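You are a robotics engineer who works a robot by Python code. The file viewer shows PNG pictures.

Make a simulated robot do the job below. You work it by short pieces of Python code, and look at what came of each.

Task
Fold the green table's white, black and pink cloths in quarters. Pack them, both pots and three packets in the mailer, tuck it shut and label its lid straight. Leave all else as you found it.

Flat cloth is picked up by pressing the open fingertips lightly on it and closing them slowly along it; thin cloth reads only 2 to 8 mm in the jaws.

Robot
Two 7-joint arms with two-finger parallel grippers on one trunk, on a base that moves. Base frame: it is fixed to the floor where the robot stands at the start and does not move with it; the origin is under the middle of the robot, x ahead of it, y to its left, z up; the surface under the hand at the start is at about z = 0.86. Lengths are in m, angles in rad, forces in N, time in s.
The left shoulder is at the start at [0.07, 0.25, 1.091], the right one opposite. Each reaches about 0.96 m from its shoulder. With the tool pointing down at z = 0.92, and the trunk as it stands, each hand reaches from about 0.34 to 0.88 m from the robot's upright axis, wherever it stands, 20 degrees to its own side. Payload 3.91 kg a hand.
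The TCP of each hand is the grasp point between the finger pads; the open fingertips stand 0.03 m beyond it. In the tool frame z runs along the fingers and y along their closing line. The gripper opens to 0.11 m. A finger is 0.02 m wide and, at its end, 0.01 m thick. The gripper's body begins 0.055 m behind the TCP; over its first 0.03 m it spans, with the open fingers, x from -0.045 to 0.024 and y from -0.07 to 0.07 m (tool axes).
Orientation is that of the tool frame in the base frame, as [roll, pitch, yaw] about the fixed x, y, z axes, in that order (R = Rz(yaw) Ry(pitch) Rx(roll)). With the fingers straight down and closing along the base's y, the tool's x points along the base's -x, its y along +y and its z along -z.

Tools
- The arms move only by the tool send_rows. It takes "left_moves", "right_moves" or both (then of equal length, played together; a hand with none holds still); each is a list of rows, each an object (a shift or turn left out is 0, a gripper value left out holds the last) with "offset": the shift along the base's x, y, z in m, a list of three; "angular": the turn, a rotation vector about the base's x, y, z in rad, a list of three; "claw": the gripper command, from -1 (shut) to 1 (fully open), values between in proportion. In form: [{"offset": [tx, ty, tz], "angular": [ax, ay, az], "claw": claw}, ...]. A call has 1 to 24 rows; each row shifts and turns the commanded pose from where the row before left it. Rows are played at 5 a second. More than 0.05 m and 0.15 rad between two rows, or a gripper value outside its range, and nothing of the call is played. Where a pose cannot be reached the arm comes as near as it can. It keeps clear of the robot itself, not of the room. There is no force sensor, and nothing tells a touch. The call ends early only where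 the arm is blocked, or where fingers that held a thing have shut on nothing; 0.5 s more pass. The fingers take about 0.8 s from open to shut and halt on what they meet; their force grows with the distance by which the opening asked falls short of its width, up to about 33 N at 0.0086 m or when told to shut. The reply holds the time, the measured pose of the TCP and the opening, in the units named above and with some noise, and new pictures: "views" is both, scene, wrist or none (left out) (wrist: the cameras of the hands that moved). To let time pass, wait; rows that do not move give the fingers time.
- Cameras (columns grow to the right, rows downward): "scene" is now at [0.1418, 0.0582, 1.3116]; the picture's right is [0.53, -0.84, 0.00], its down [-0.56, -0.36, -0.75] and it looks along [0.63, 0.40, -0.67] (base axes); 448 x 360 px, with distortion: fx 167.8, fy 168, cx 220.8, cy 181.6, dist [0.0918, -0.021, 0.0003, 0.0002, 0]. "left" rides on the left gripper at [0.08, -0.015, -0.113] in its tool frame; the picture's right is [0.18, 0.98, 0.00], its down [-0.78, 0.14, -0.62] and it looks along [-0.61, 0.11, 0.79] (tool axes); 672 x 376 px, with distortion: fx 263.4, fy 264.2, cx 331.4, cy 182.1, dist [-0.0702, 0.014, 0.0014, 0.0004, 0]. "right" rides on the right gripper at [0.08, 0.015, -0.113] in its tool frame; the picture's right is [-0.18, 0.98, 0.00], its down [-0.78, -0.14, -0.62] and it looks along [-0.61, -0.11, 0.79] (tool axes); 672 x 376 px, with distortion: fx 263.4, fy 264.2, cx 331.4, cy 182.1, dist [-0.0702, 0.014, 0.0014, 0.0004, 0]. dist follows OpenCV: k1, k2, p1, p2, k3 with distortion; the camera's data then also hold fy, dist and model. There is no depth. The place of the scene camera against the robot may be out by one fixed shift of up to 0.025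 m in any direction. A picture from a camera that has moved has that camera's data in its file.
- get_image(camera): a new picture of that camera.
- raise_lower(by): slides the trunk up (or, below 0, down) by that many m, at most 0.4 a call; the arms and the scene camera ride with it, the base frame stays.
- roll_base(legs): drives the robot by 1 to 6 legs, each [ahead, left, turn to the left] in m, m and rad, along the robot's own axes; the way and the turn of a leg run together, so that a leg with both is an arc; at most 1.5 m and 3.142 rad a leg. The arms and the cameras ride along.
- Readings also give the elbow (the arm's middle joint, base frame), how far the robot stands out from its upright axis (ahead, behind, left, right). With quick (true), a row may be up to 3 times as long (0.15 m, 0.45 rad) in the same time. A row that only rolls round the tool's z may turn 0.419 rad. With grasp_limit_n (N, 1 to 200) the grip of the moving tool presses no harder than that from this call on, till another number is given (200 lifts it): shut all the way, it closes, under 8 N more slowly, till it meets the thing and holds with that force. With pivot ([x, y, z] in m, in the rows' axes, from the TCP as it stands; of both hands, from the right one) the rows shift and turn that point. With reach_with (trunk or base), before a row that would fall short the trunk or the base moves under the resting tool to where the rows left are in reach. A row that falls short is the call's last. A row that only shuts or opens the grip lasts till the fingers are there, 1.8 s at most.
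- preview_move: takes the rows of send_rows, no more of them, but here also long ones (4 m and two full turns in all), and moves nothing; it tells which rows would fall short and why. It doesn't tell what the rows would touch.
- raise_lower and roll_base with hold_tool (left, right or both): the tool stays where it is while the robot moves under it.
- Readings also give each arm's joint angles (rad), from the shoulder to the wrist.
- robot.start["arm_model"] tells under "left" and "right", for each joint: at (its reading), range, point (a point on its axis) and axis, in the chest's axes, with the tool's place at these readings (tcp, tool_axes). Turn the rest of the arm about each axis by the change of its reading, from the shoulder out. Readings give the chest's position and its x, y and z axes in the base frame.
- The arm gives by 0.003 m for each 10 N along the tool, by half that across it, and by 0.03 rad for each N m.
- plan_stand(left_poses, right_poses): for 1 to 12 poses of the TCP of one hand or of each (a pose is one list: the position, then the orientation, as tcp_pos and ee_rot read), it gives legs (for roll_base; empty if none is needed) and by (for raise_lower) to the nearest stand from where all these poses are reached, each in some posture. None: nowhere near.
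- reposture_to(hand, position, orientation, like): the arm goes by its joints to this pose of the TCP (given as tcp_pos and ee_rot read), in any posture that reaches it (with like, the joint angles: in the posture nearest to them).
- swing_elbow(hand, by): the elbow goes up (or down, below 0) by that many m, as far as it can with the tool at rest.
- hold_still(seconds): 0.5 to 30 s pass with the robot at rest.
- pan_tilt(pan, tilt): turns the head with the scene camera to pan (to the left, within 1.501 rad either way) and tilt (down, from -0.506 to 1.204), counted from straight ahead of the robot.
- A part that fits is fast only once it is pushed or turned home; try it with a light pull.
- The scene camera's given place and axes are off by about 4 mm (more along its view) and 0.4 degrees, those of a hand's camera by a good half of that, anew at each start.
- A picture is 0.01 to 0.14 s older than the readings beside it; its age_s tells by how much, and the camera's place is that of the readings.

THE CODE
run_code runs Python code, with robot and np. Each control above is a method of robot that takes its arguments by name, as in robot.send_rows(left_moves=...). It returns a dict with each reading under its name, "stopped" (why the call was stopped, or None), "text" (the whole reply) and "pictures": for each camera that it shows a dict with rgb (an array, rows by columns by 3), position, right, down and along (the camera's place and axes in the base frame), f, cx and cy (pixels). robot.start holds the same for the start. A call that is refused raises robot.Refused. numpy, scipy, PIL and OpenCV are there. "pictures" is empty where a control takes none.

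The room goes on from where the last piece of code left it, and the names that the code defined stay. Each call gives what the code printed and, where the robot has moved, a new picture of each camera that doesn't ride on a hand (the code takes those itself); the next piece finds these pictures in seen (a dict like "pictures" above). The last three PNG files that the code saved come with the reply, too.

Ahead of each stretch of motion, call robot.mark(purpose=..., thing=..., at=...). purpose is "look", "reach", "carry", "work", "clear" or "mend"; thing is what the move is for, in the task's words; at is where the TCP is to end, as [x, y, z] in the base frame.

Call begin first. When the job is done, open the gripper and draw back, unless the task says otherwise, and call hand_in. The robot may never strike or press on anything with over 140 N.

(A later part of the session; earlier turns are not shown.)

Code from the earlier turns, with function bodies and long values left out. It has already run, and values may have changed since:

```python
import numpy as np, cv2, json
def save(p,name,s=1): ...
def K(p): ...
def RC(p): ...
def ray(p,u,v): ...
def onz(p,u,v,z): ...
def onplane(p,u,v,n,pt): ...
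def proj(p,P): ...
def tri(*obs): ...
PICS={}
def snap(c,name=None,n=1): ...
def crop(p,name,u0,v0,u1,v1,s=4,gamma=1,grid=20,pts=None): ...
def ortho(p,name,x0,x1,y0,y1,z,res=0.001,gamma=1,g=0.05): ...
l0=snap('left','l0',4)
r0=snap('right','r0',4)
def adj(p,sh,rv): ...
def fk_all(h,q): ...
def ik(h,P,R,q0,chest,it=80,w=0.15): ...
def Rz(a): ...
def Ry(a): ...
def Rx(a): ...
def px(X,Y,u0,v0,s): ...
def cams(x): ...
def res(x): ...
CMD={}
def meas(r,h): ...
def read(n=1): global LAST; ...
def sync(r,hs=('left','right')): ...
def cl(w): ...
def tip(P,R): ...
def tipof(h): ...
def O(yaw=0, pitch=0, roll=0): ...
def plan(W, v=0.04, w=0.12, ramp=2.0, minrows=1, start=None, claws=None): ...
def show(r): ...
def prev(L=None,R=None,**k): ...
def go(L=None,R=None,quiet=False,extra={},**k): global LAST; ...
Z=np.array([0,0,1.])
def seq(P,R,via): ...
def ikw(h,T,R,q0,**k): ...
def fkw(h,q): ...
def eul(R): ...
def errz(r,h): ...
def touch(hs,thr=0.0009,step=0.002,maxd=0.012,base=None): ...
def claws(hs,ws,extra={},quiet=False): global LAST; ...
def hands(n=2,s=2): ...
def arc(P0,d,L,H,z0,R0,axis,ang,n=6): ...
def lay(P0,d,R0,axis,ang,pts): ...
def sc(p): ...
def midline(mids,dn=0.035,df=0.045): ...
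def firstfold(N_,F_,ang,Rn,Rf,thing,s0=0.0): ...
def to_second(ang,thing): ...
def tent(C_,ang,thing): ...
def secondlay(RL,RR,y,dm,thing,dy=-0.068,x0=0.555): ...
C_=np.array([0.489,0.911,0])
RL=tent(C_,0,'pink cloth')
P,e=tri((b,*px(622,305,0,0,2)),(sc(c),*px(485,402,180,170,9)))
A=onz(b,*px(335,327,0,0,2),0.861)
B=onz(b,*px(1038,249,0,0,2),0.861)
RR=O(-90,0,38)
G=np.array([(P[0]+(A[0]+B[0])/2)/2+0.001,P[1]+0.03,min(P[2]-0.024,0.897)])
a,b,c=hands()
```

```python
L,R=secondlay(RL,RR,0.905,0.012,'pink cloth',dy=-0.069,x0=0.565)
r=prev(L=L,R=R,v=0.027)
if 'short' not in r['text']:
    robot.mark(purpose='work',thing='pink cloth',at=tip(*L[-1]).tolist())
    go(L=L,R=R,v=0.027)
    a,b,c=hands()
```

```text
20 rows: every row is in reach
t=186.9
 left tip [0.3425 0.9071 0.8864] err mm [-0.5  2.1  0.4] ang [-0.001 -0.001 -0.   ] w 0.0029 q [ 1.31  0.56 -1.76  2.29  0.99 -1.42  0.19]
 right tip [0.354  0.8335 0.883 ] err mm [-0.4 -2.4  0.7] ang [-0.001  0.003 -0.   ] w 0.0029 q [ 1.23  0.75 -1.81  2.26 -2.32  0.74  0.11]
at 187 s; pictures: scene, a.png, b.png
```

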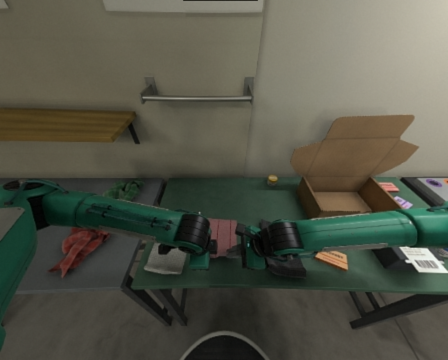

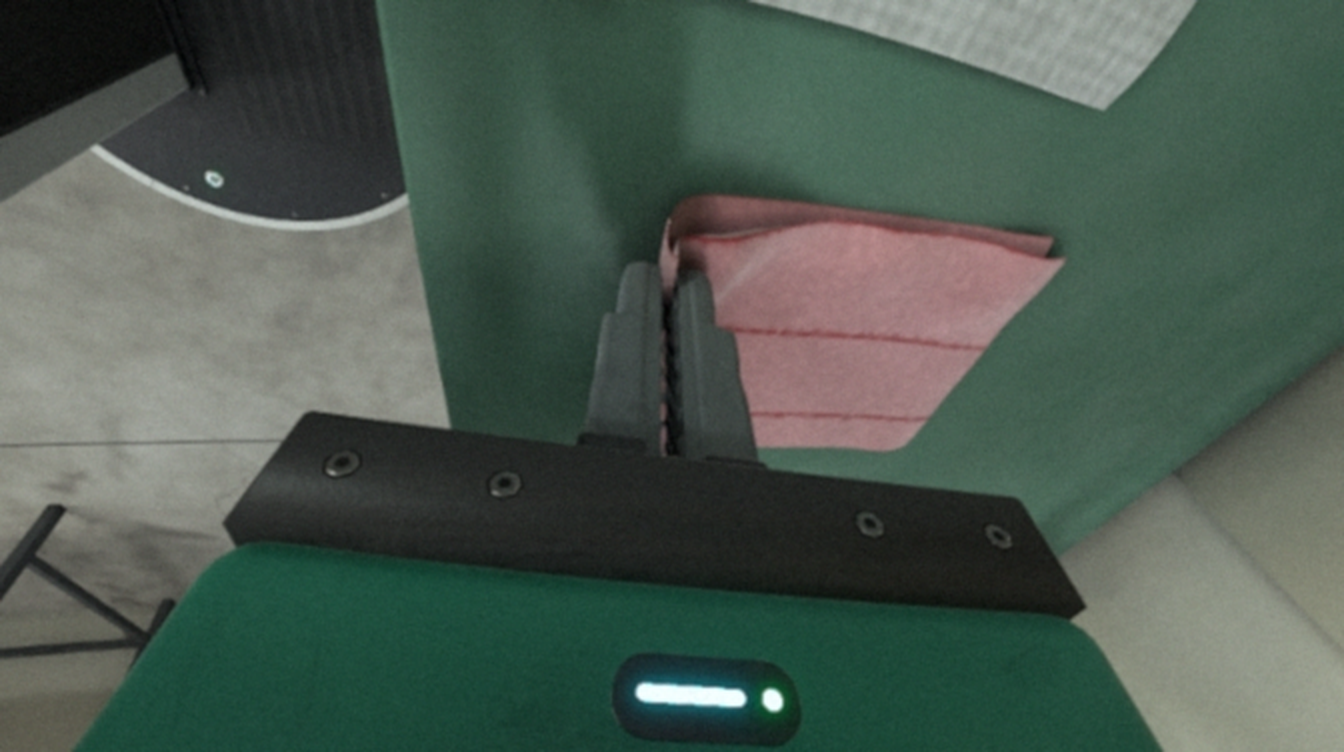

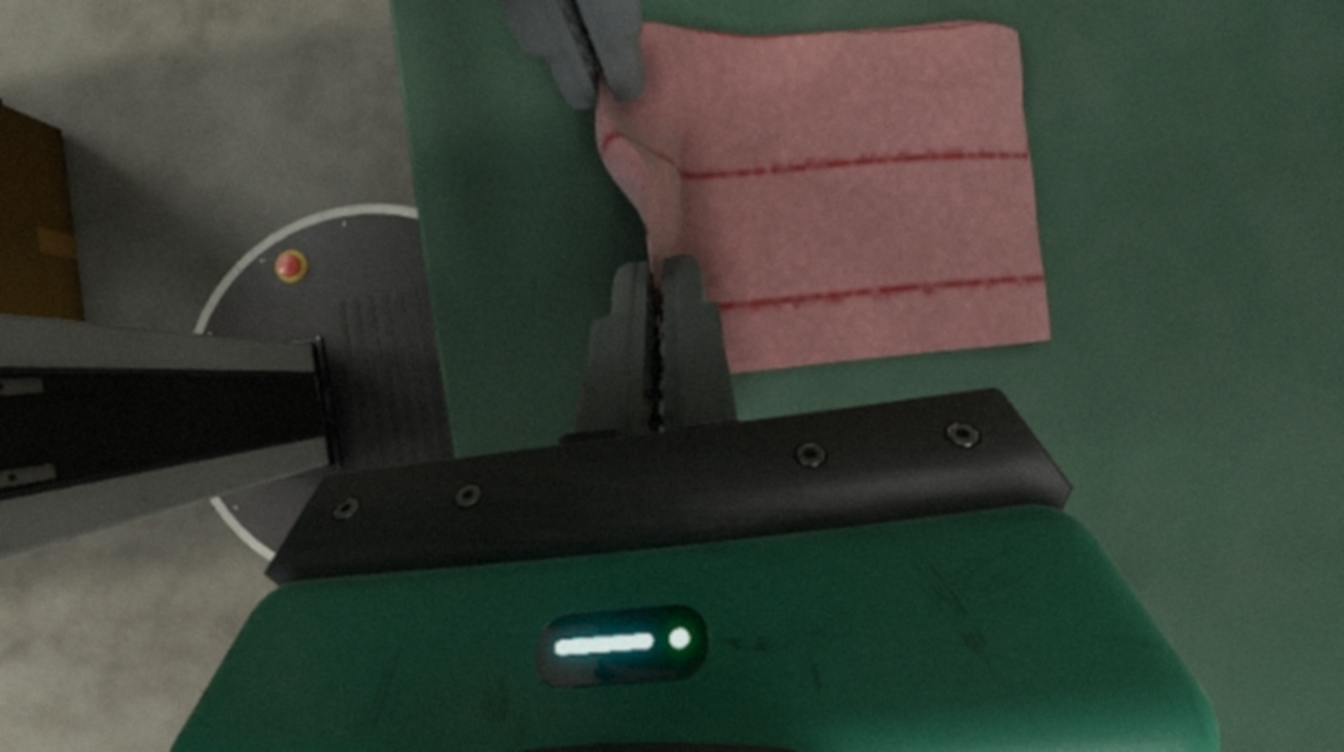

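```python
tl,tr=tipof('left'),tipof('right')
robot.mark(purpose='clear',thing='pink cloth',at=(CMD['left'][0]+[-0.018,0,0.04]).tolist())
claws(['left','right'],[0.02,0.04],quiet=True)
RP=O(-90,6,0)
L=[(tl+[-0.018,0,0.035],),([0.325,0.98,0.945],RP,0.05),([0.325,1.047,0.92],RP,0.055)]
R=[(tr+[-0.022,-0.005,0.04],),([0.38,0.70,1.0],O(-60,5,20),0.06),([0.45,0.56,1.06],O(-20,0,0),0.08)]
r=prev(L=L,R=R)
robot.mark(purpose='reach',thing='white cloth',at=tip(*L[-1][:2]).tolist())
go(L=L,R=R,v=[0.02,0.04,0.04])
a,b,c=hands(); ortho(sc(c),'c.png',0.22,0.78,0.2,1.15,0.862,0.0008,0.7); ortho(a,'b.png',0.25,0.55,0.78,1.15,0.866,0.0004,0.8)
```

```text
15 rows: every row is in reach
t=191.6
 left tip [0.3242 1.049  0.9199] err mm [-0.9  2.1 -0.1] ang [-0.002 -0.003  0.   ] w 0.0540 q [ 1.39  0.97 -1.75  2.44  1.14 -1.43 -0.08]
 right tip [0.4496 0.558  1.0603] err mm [-0.4 -2.   0.3] ang [-0.001  0.001  0.001] w 0.0799 q [ 1.9   1.06 -1.85  2.09 -1.43  1.5  -1.77]
at 192 s; pictures: scene, a.png, c.png, b.png
```

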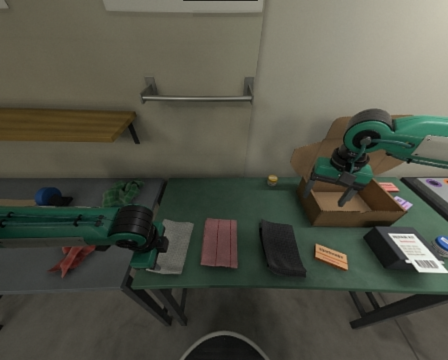

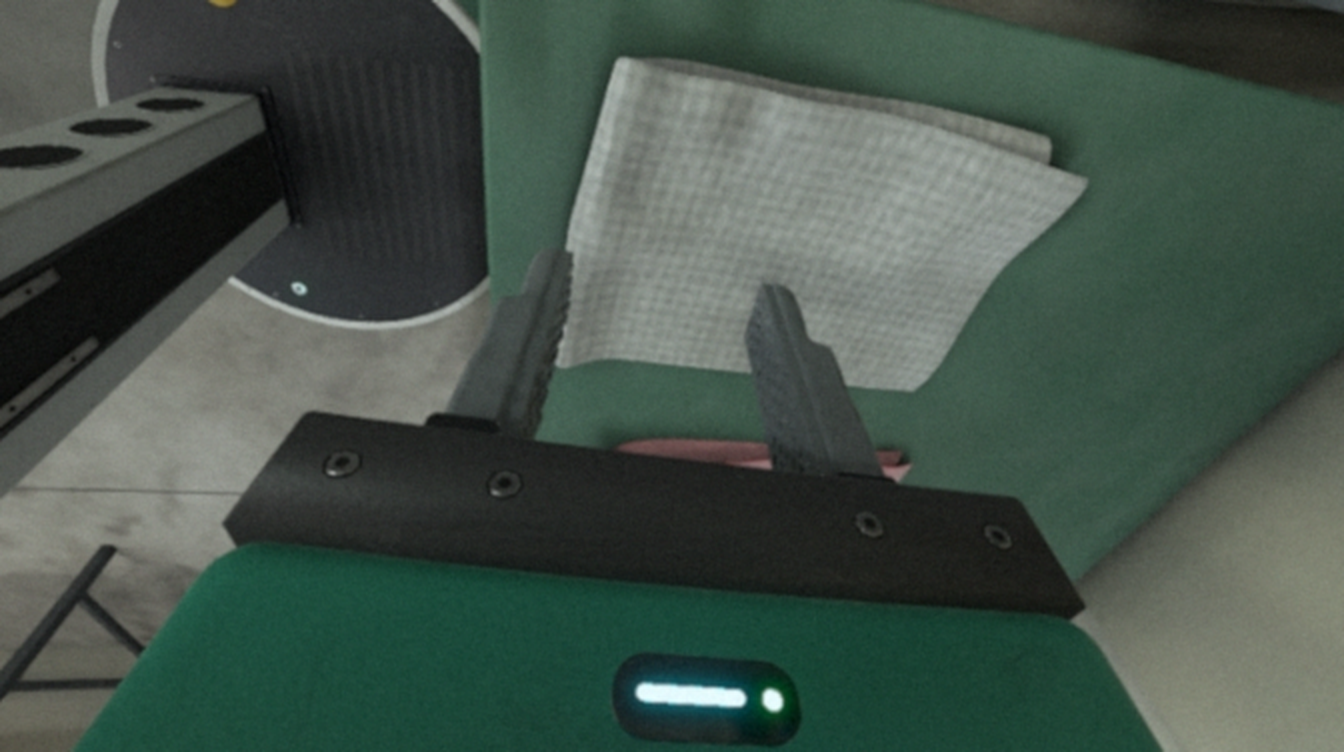

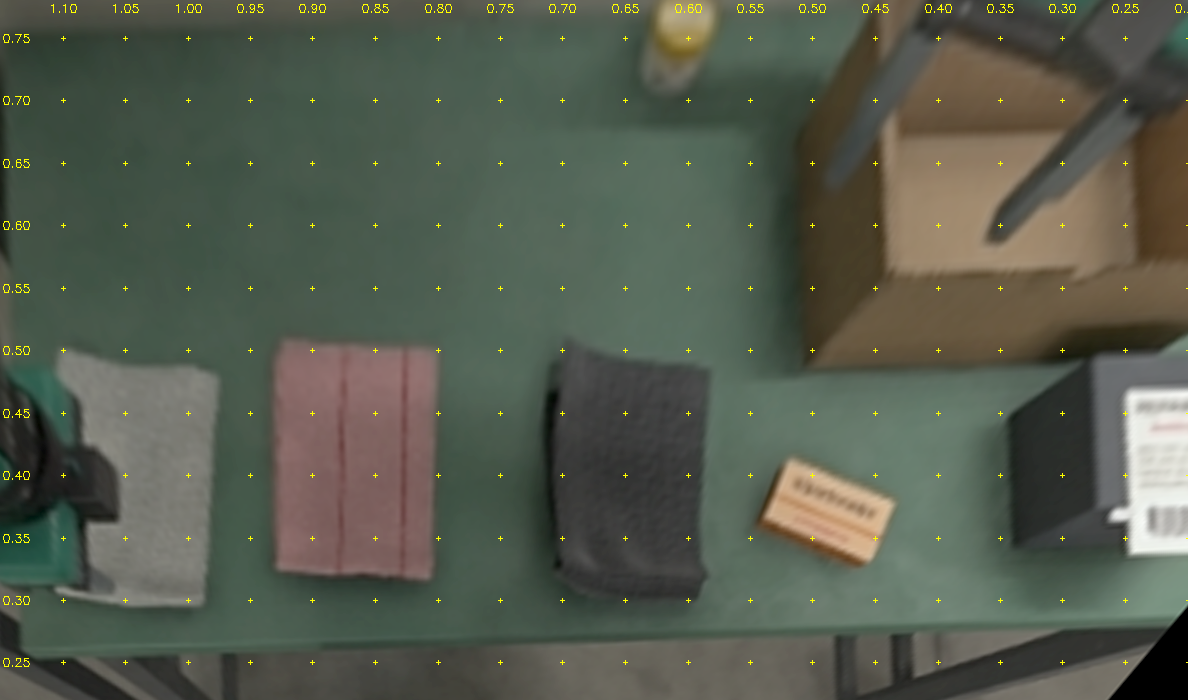

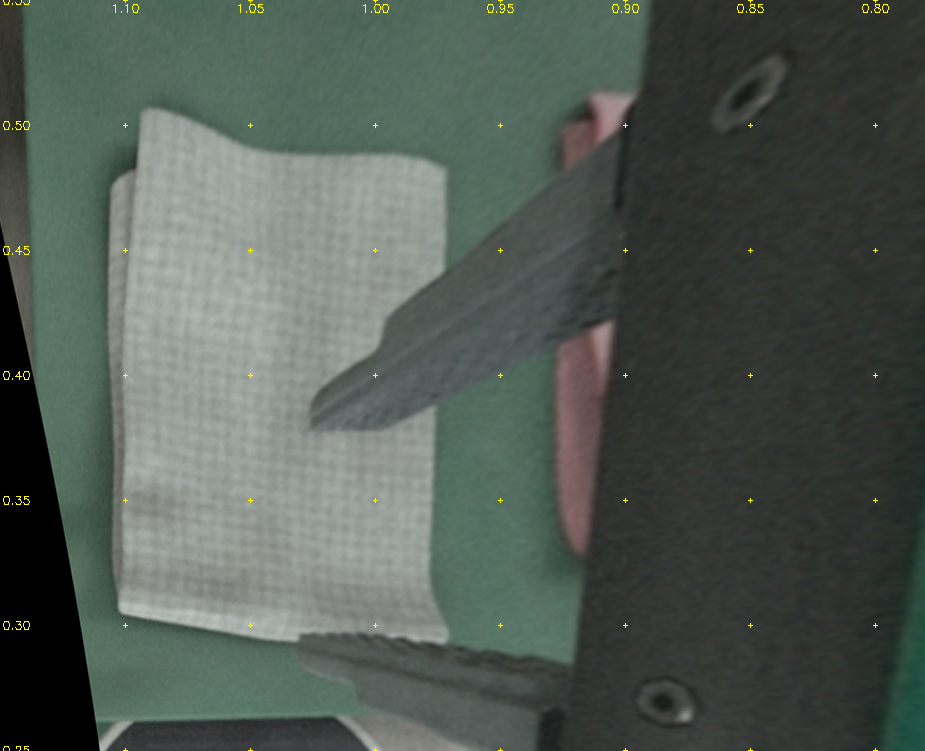

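```python
def edgepick(xe,y,thing,yaw=-90,depth=0.034,w0=0.046,z=0.8695,h='left'):
    R=O(yaw,6,0); e=R[:,1]*np.sign(R[0,1])      # from near finger to far finger
    Ffar=np.array([xe+depth,y,z]); T0=Ffar-e*w0/2
    k='L' if h=='left' else 'R'
    robot.mark(purpose='reach',thing=thing,at=tip(T0,R).tolist())
    go(**{k:[(T0+0.022*Z,R,w0),(T0,R,w0)]},v=[0.02,0.009])
    robot.mark(purpose='work',thing=thing,at=tip(Ffar-e*0.002,R).tolist())
    go(**{k:[(Ffar-e*0.007,R,0.014)]},v=0.004,ramp=0,quiet=True)
    return go(**{k:[(Ffar-e*0.003,R,0.0)]},v=0.01,ramp=0)
r=edgepick(0.296,1.040,'white cloth')
a,b,c=hands()
```

```text
t=193.3
 left tip [0.3068 1.0414 0.8672] err mm [-0.3  1.5  0.1] ang [-0.002  0.     0.002] w 0.0468 q [ 1.28  0.93 -1.84  2.42  0.97 -1.38 -0.02]
 right tip [0.4494 0.5577 1.0603] err mm [-0.6 -2.3  0.3] ang [-0.001  0.001  0.   ] w 0.0799 q [ 1.9   1.06 -1.85  2.09 -1.43  1.5  -1.77]
t=195.4
 left tip [0.3264 1.0419 0.8712] err mm [-0.5  1.9  2. ] ang [-0.     0.003  0.   ] w 0.0062 q [ 1.31  0.93 -1.82  2.38  1.02 -1.37 -0.06]
 right tip [0.4492 0.5577 1.0603] err mm [-0.8 -2.3  0.3] ang [-0.001  0.001  0.   ] w 0.0799 q [ 1.9   1.06 -1.85  2.09 -1.43  1.5  -1.77]
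at 195 s; pictures: scene, a.png, b.png
```

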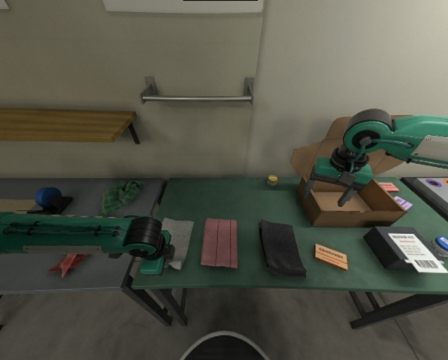

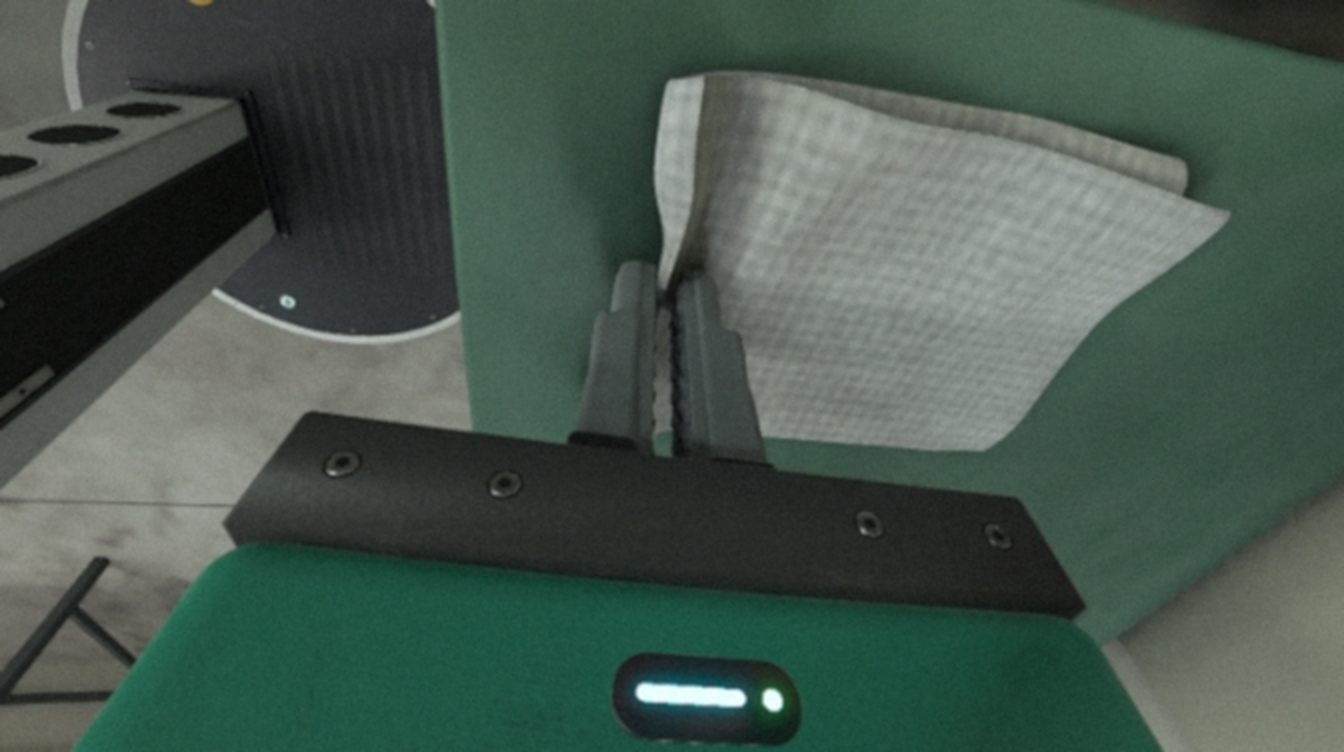

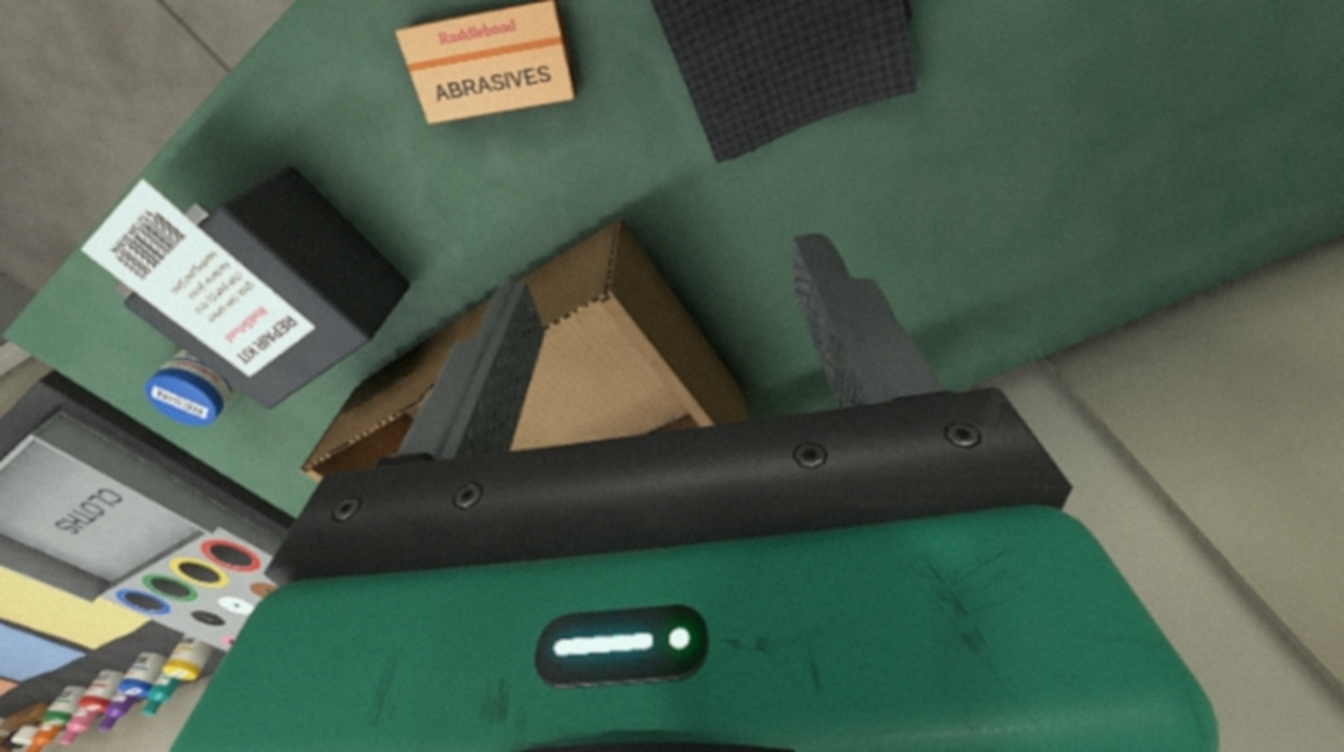

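```python
tl=tipof('left')
L=[(tl+[0.04,0,0.07],O(-90,3)),([0.45,1.035,1.06],O(-70)),([0.52,1.02,1.14],O(-25))]
prev(L=L,v=0.03)
robot.mark(purpose='carry',thing='white cloth',at=tip(*L[-1][:2]).tolist())
go(L=L,v=0.03)
robot.mark(purpose='carry',thing='white cloth',at=[0.53,0.57,1.17])
r=robot.roll_base(legs=[[0.008,-0.45,-0.02]]); LAST=r; sync(r); print(r['text'])
a,b,c=hands(); save(c,'c.png',3)
```

```text
17 rows: every row is in reach
t=199.3
 left tip [0.5197 1.0215 1.1401] err mm [-0.3  1.3  0.1] ang [ 0.006 -0.001 -0.   ] w 0.0036 q [ 1.78  0.69 -1.53  1.77  1.76 -1.71  0.64]
 right tip [0.4496 0.5575 1.0604] err mm [-0.4 -2.5  0.4] ang [ 0. -0.  0.] w 0.0799 q [ 1.9   1.06 -1.85  2.09 -1.43  1.5  -1.76]
clock: 202.6
left_tcp_pos: [0.5367, 0.5688, 1.1696]
left_ee_rot: [3.136, -0.002, 2.676]
left_grip_width: 0.0036
left_joint angles: [1.784, 0.689, -1.534, 1.773, 1.761, -1.705, 0.637]
left_elbow: [0.3488, 0.8871, 1.3089]
right_tcp_pos: [0.4533, 0.1071, 1.0903]
right_ee_rot: [3.142, 0.0, 2.763]
right_grip_width: 0.0799
right_joint angles: [1.902, 1.063, -1.848, 2.093, -1.429, 1.503, -1.766]
right_elbow: [0.232, -0.192, 1.304]
trunk travel left (down, up): [-0.676, 0.264]
robot x, y, heading: [-0.038, 0.3988, -0.003]
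stands out: [0.63, 0.29, 0.56, 0.67]
chest position: [-0.0325, 0.3988, 1.2403]
chest axes: [[1.0, -0.0052, -0.0038], [0.0052, 1.0, 0.0003], [0.0038, -0.0003, 1.0]]
head pan, tilt: [0.002, 0.75]
at 203 s; pictures: scene, a.png, b.png, c.png
```

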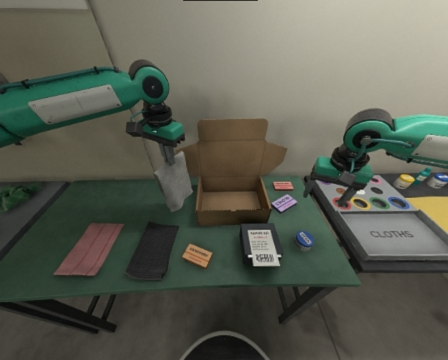

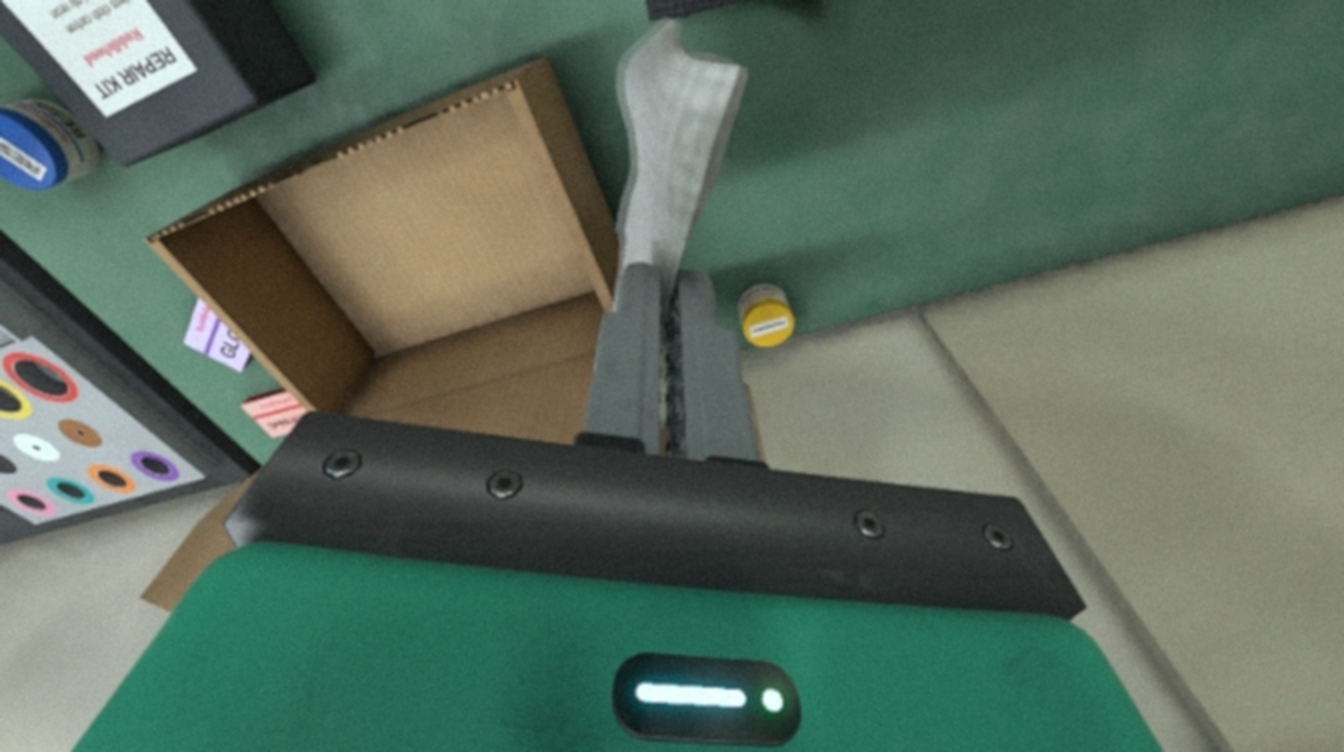

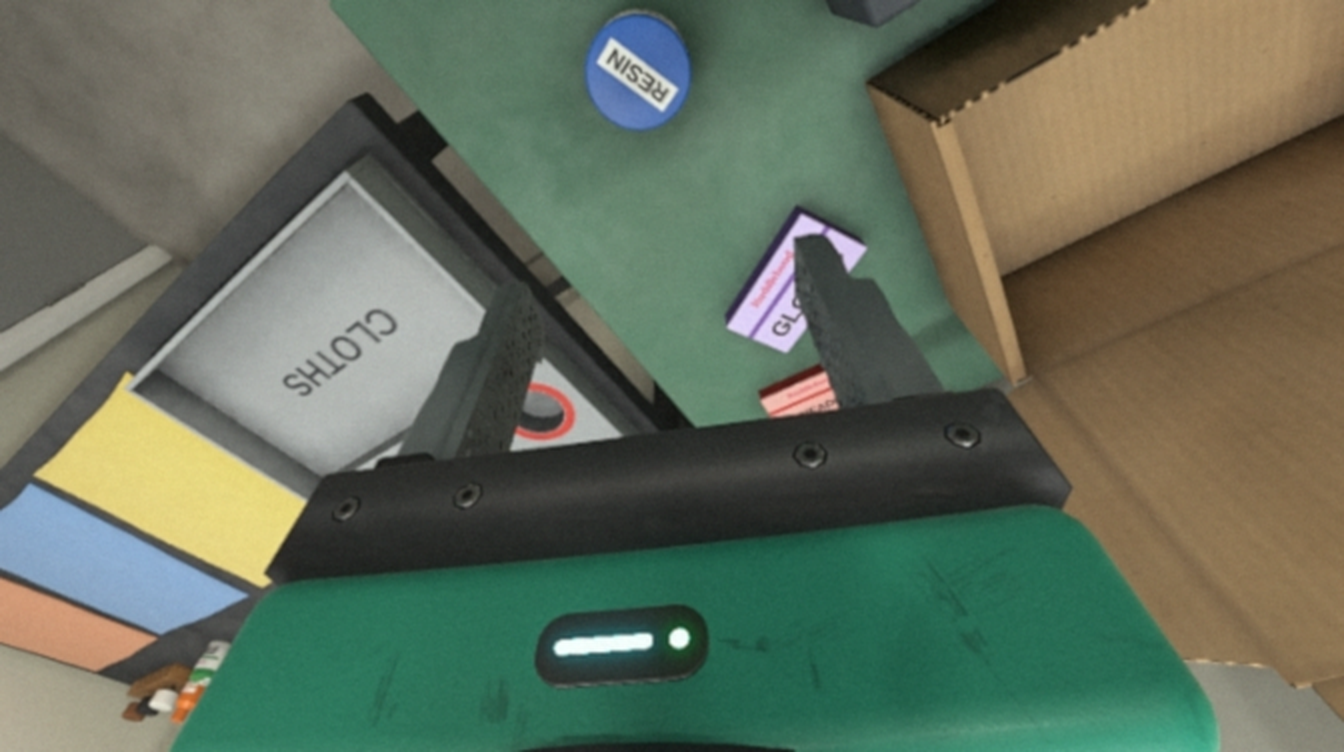

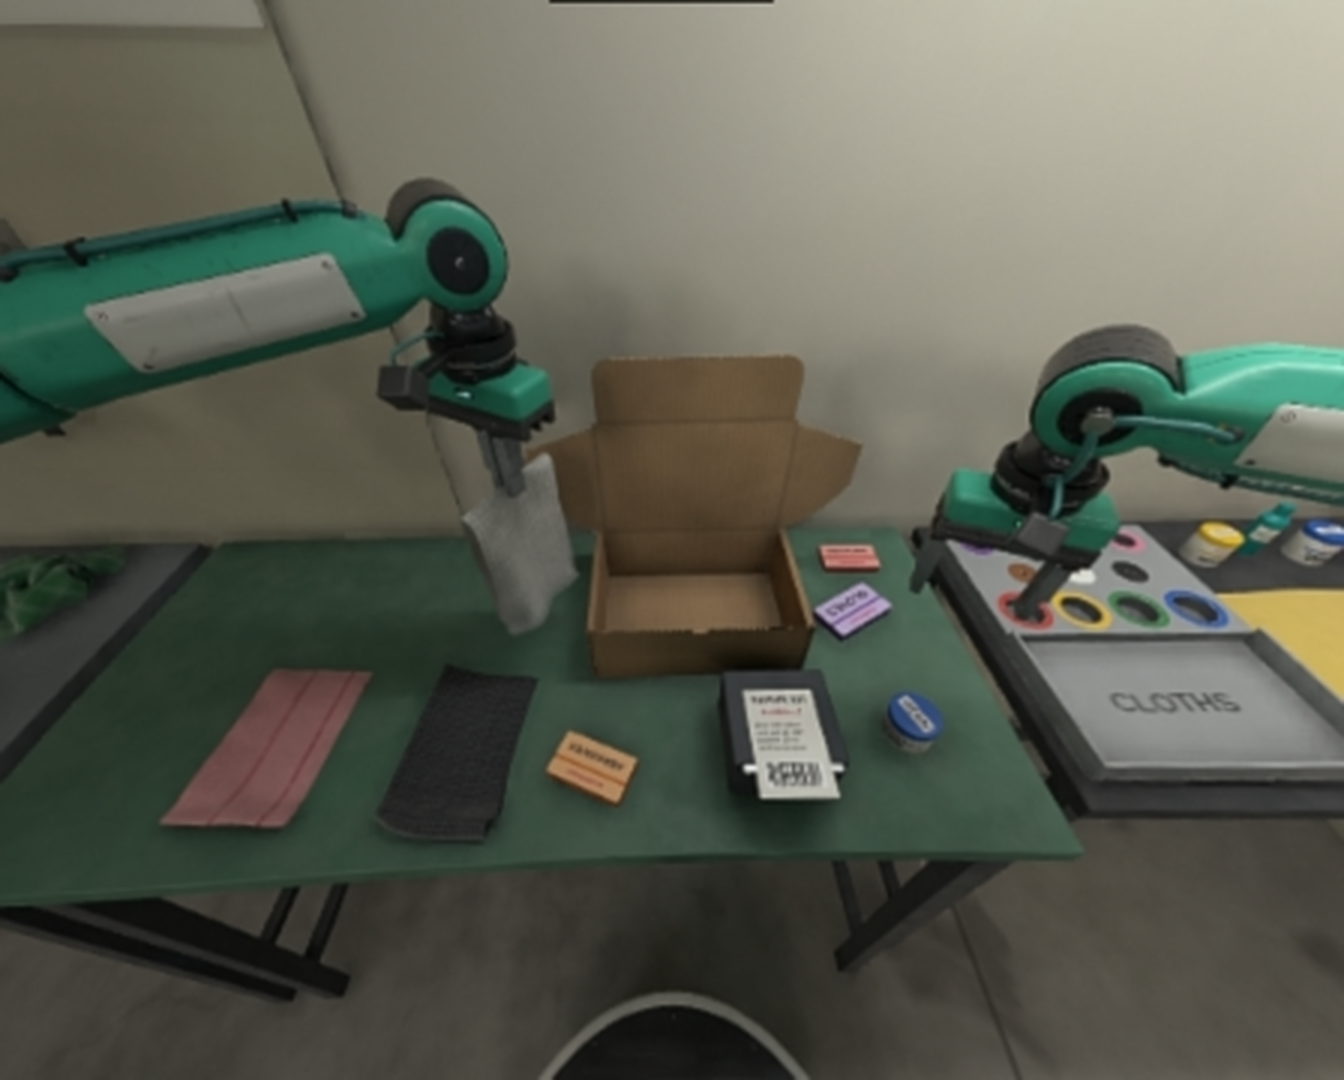

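```python
s4=snap('scene','s4',10); l4=snap('left','l4',4); r4=snap('right','r4',4); S4=sc(s4)
BASE=np.array(LAST['chest position']); HEAD=-0.0052
for nm,p,uv,z in [('L flt',l4,(521,77),0.960),('L frt',l4,(147,238),0.960),('L flb',l4,(548,57),0.863),('L in br',l4,(375,357),0.866),('R frt',r4,(935,124),0.955),('R frb',r4,(866,82),0.857),('R brt',r4,(1015,384),0.955)]:
    print(nm,onz(p,*px(*uv,0,0,2),z))
print(tri((l4,*px(147,238,0,0,2)),(l0,66.2,131.8)),tri((l4,*px(521,77,0,0,2)),(l0,340.5,163.8)),tri((r4,*px(935,124,0,0,2)),(r0,488.5,28.5)))
print('cloth bottom',tri((l4,*px(672,17,0,0,2)),(S4,*px(513,634,0,0,3))))
crop(s4,'a.png',170,110,300,235,9,0.7,10)
crop(PICS['s3'],'b.png',280,105,430,235,8,0.7,10)
```

```text
L flt [0.4839 0.5031 0.96  ]
L frt [0.492 0.214 0.96 ]
L flb [0.4852 0.5004 0.863 ]
L in br [0.6767 0.2262 0.866 ]
R frt [0.4965 0.225  0.955 ]
R frb [0.4951 0.2247 0.857 ]
R brt [0.6791 0.2292 0.955 ]
(array([0.491 , 0.2261, 0.9713]), [0.0006929374751333826, 0.0006929374751333804]) (array([0.4848, 0.5026, 0.9653]), [0.002230515121038411, 0.002230515121038424]) (array([0.497 , 0.2254, 0.9541]), [0.00015777467060161036, 0.00015777467060162743])
cloth bottom (array([0.48  , 0.591 , 0.9675]), [0.00013318245850932697, 0.00013318245850914938])
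at 205 s; pictures: a.png, b.png
```

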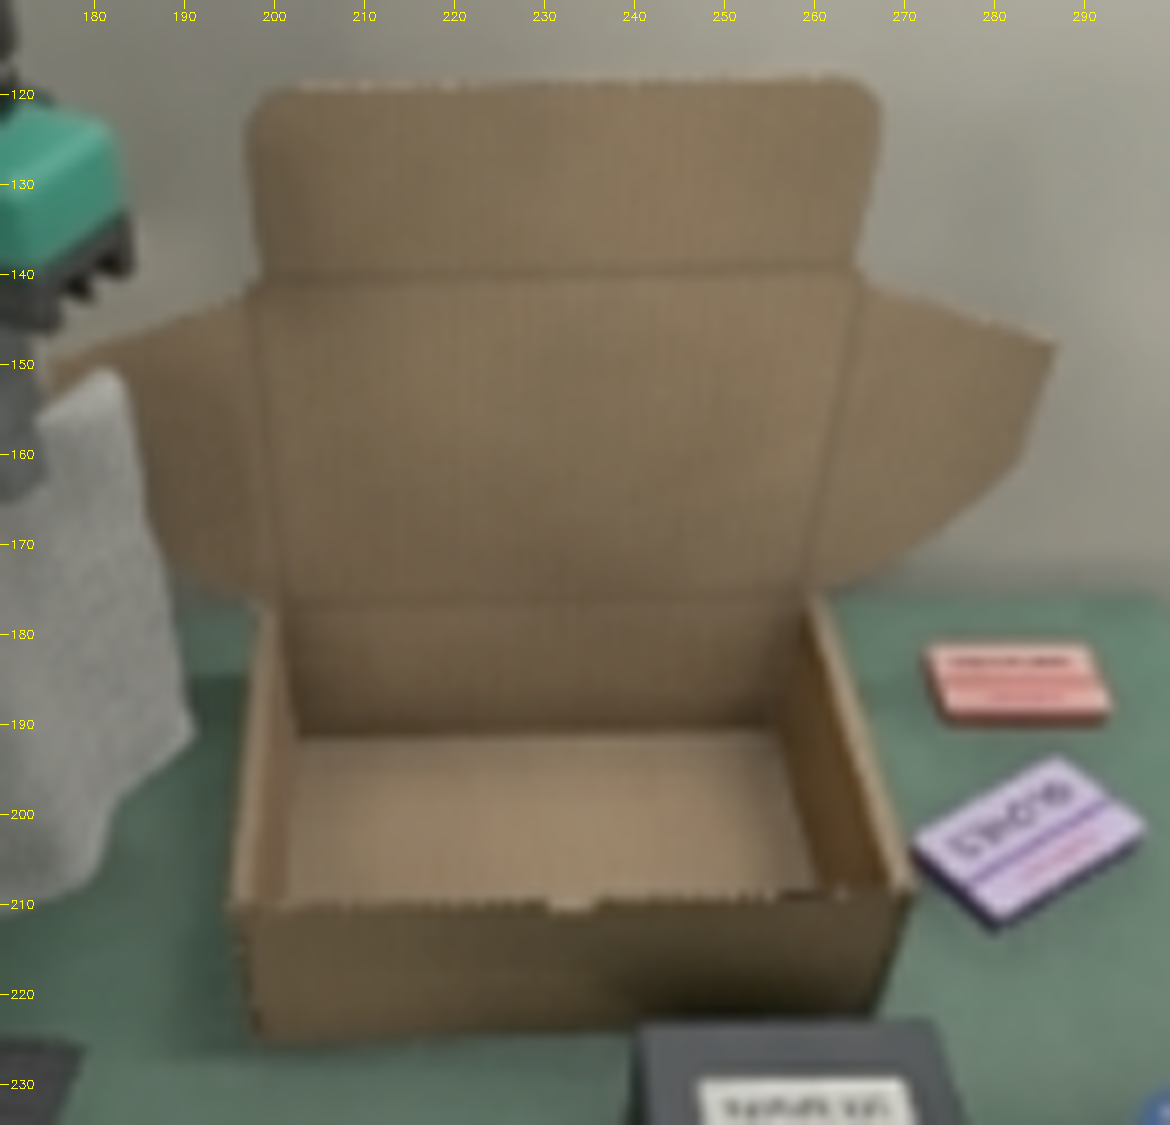

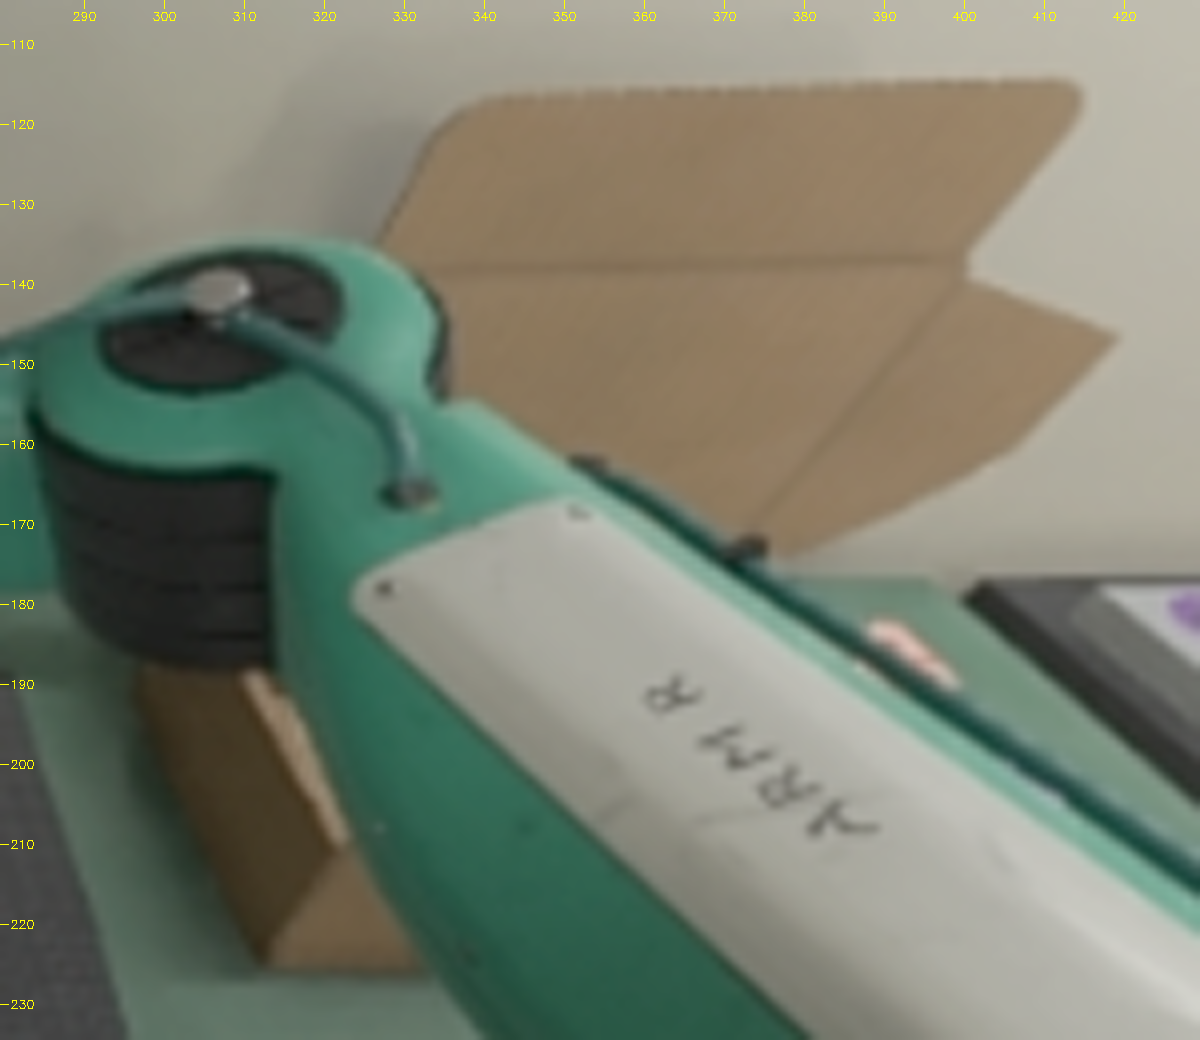

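```python
def boxlay(z0,x=0.586,y1=0.283):
    pts=[(0.47,1.135+z0*0.3,0),(0.468,1.045+z0,0),(0.425,0.985+z0,0.3),(0.372,0.93+z0,0.7),(0.325,0.902+z0,1),(y1,0.893+z0,1)]
    return [(np.array([x+(0.365-y)*0.026,y,z]),O(1.5,0,8*f)) for y,z,f in pts]
L=[([0.565,0.515,1.152],O(-8))]+boxlay(0)
r=prev(L=L,v=0.025)
if 'short' not in r['text']:
    robot.mark(purpose='carry',thing='white cloth',at=tip(*L[-1][:2]).tolist())
    go(L=L,v=0.025)
    a,b,c=hands(); crop(c,'c.png',170,110,300,235,9,0.7,10)
```

```text
21 rows: every row is in reach
t=209.6
 left tip [0.5883 0.2826 0.8927] err mm [ 0.1 -0.4 -0.3] ang [ 0.001 -0.005  0.003] w 0.0036 q [ 1.46 -0.12 -1.78  1.04  1.52 -1.48  1.22]
 right tip [0.4534 0.1067 1.0602] err mm [ 0.1 -0.4 -0.1] ang [-0.     0.     0.001] w 0.0799 q [ 1.9   1.06 -1.85  2.09 -1.43  1.5  -1.76]
at 210 s; pictures: scene, a.png, b.png, c.png
```

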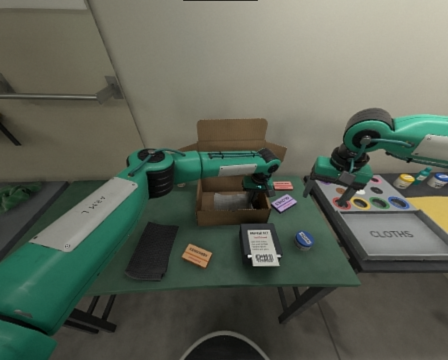

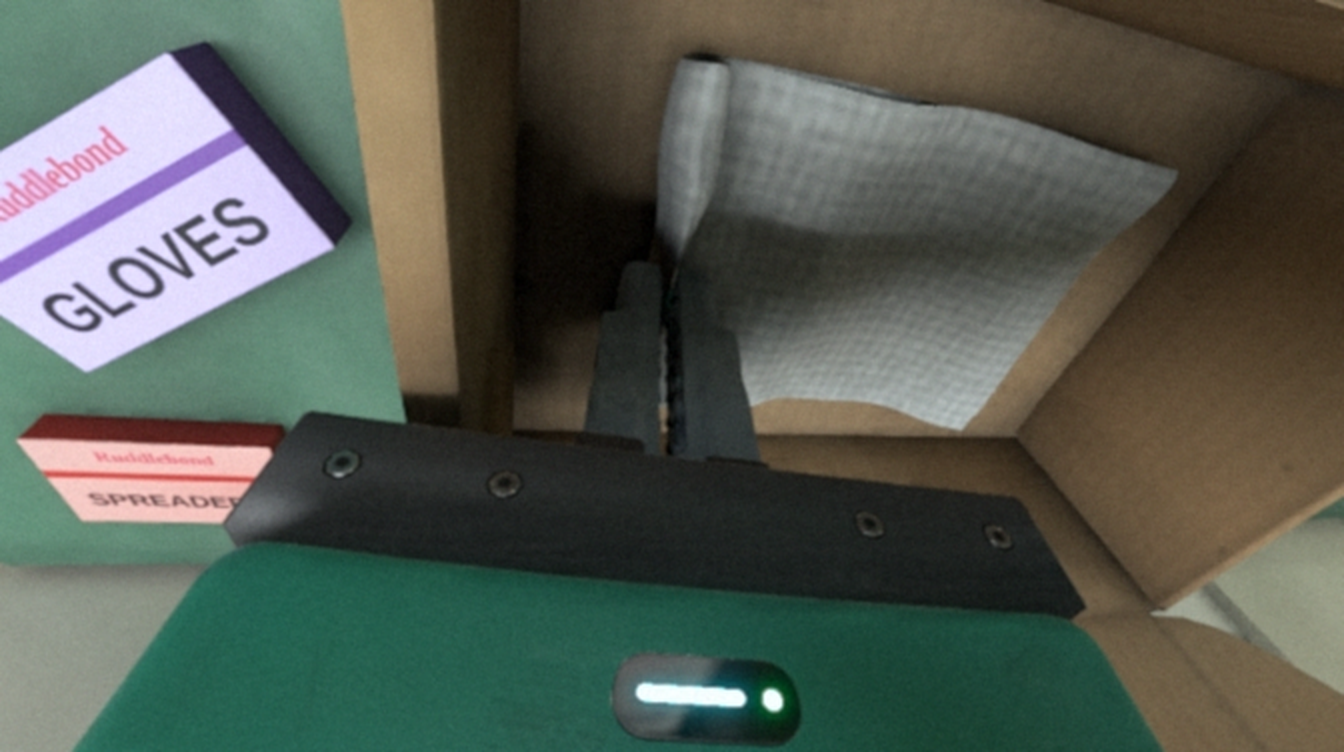

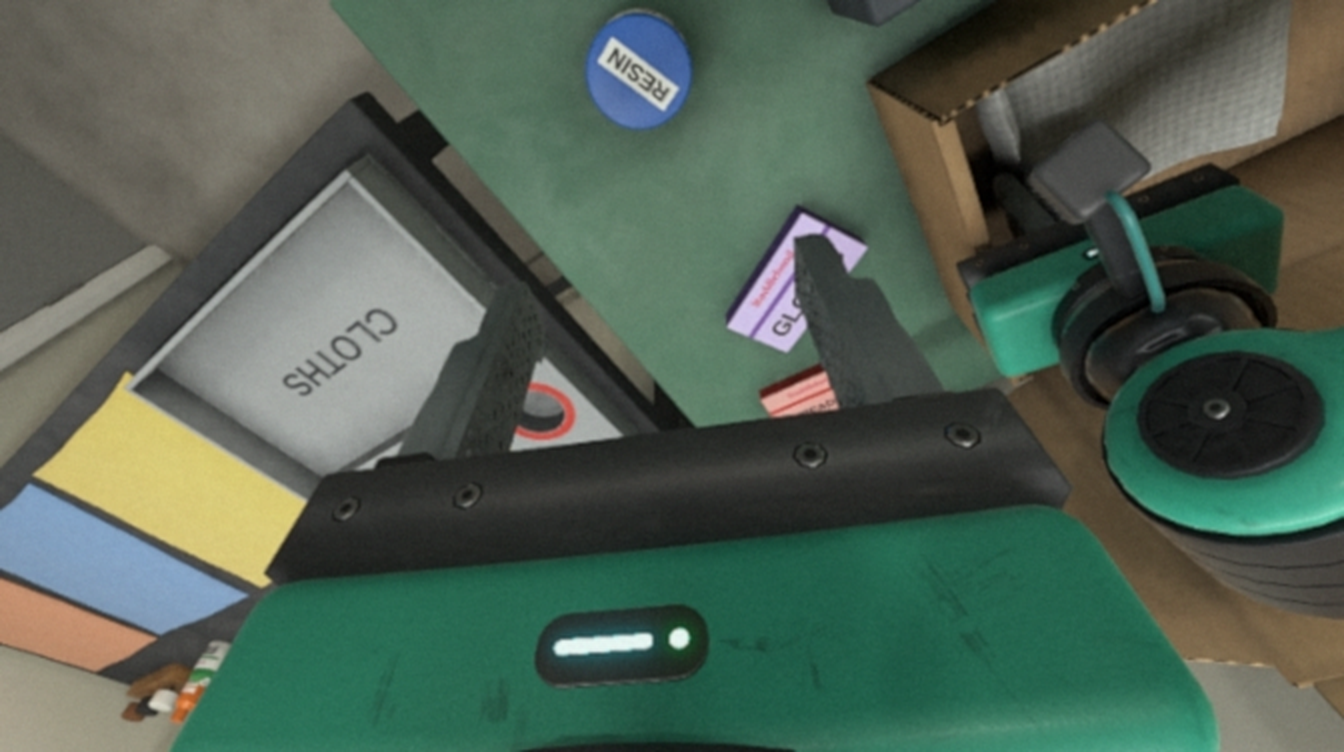

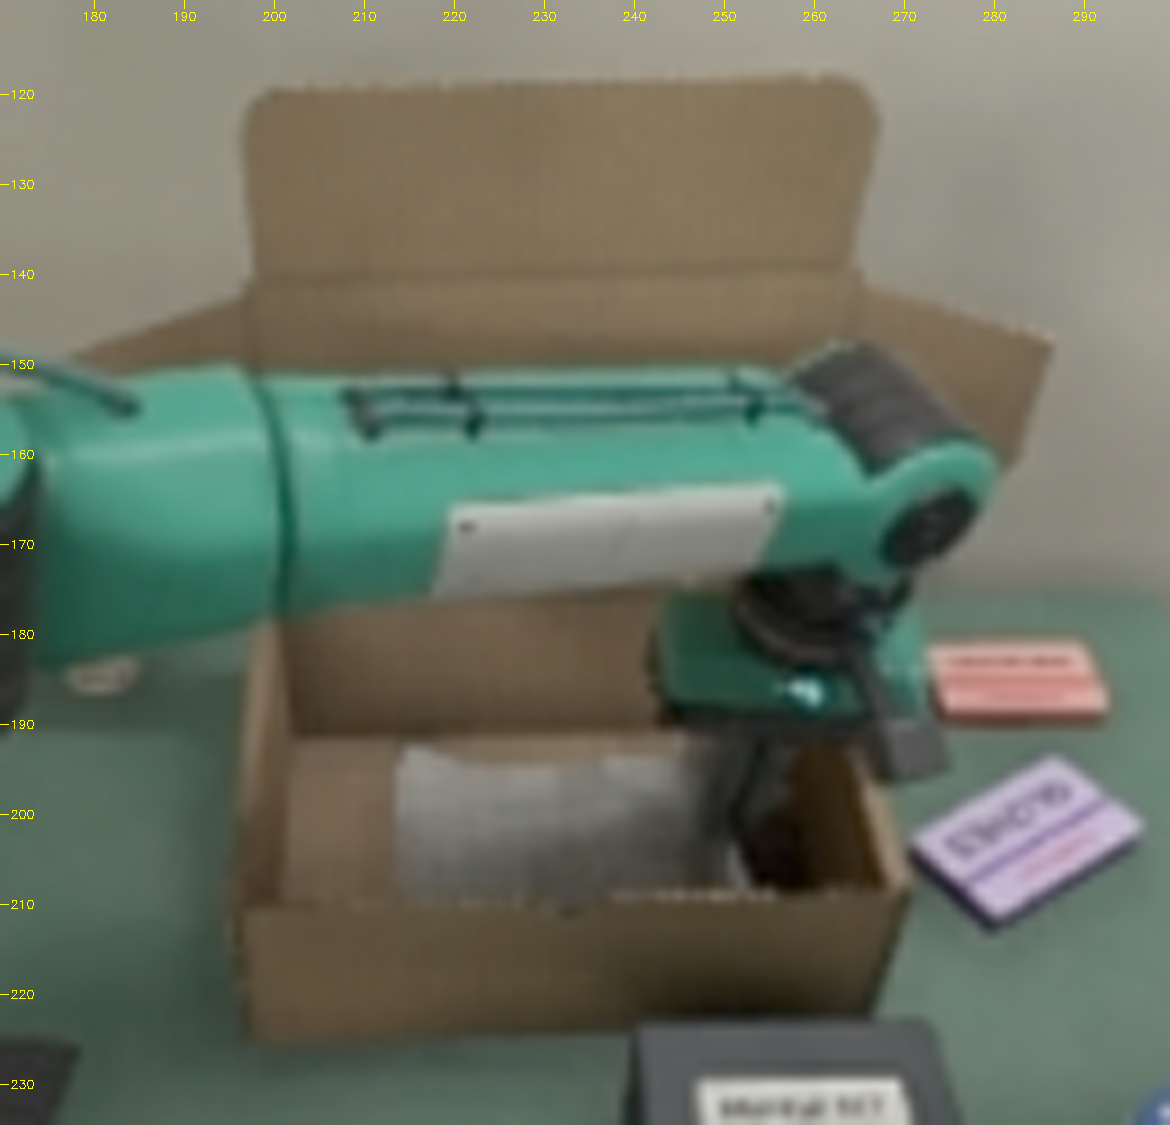

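```python
def boxrelease(thing):
    tl=tipof('left')
    robot.mark(purpose='clear',thing=thing,at=[0.56,0.37,1.04])
    claws(['left'],[0.018,0.034],quiet=True)
    go(L=[(tl+[0,-0.011,0.018],),(tl+[0,-0.005,0.065],O(0,0,4)),([0.565,0.36,1.01],O(-10),0.046)],v=[0.012,0.025,0.04])
boxrelease('white cloth')
a,b,c=hands(); crop(c,'c.png',110,170,300,290,6,0.6,10)
```

```text
t=212.8
 left tip [0.5649 0.3589 1.0106] err mm [-0.2 -1.1  0.6] ang [-0.001 -0.002 -0.002] w 0.0449 q [ 1.61  0.2  -1.65  1.47  1.61 -1.51  1.09]
 right tip [0.4533 0.1062 1.0602] err mm [ 0.  -0.9 -0.1] ang [0. 0. 0.] w 0.0799 q [ 1.9   1.06 -1.85  2.09 -1.43  1.5  -1.76]
at 213 s; pictures: scene, a.png, b.png, c.png
```

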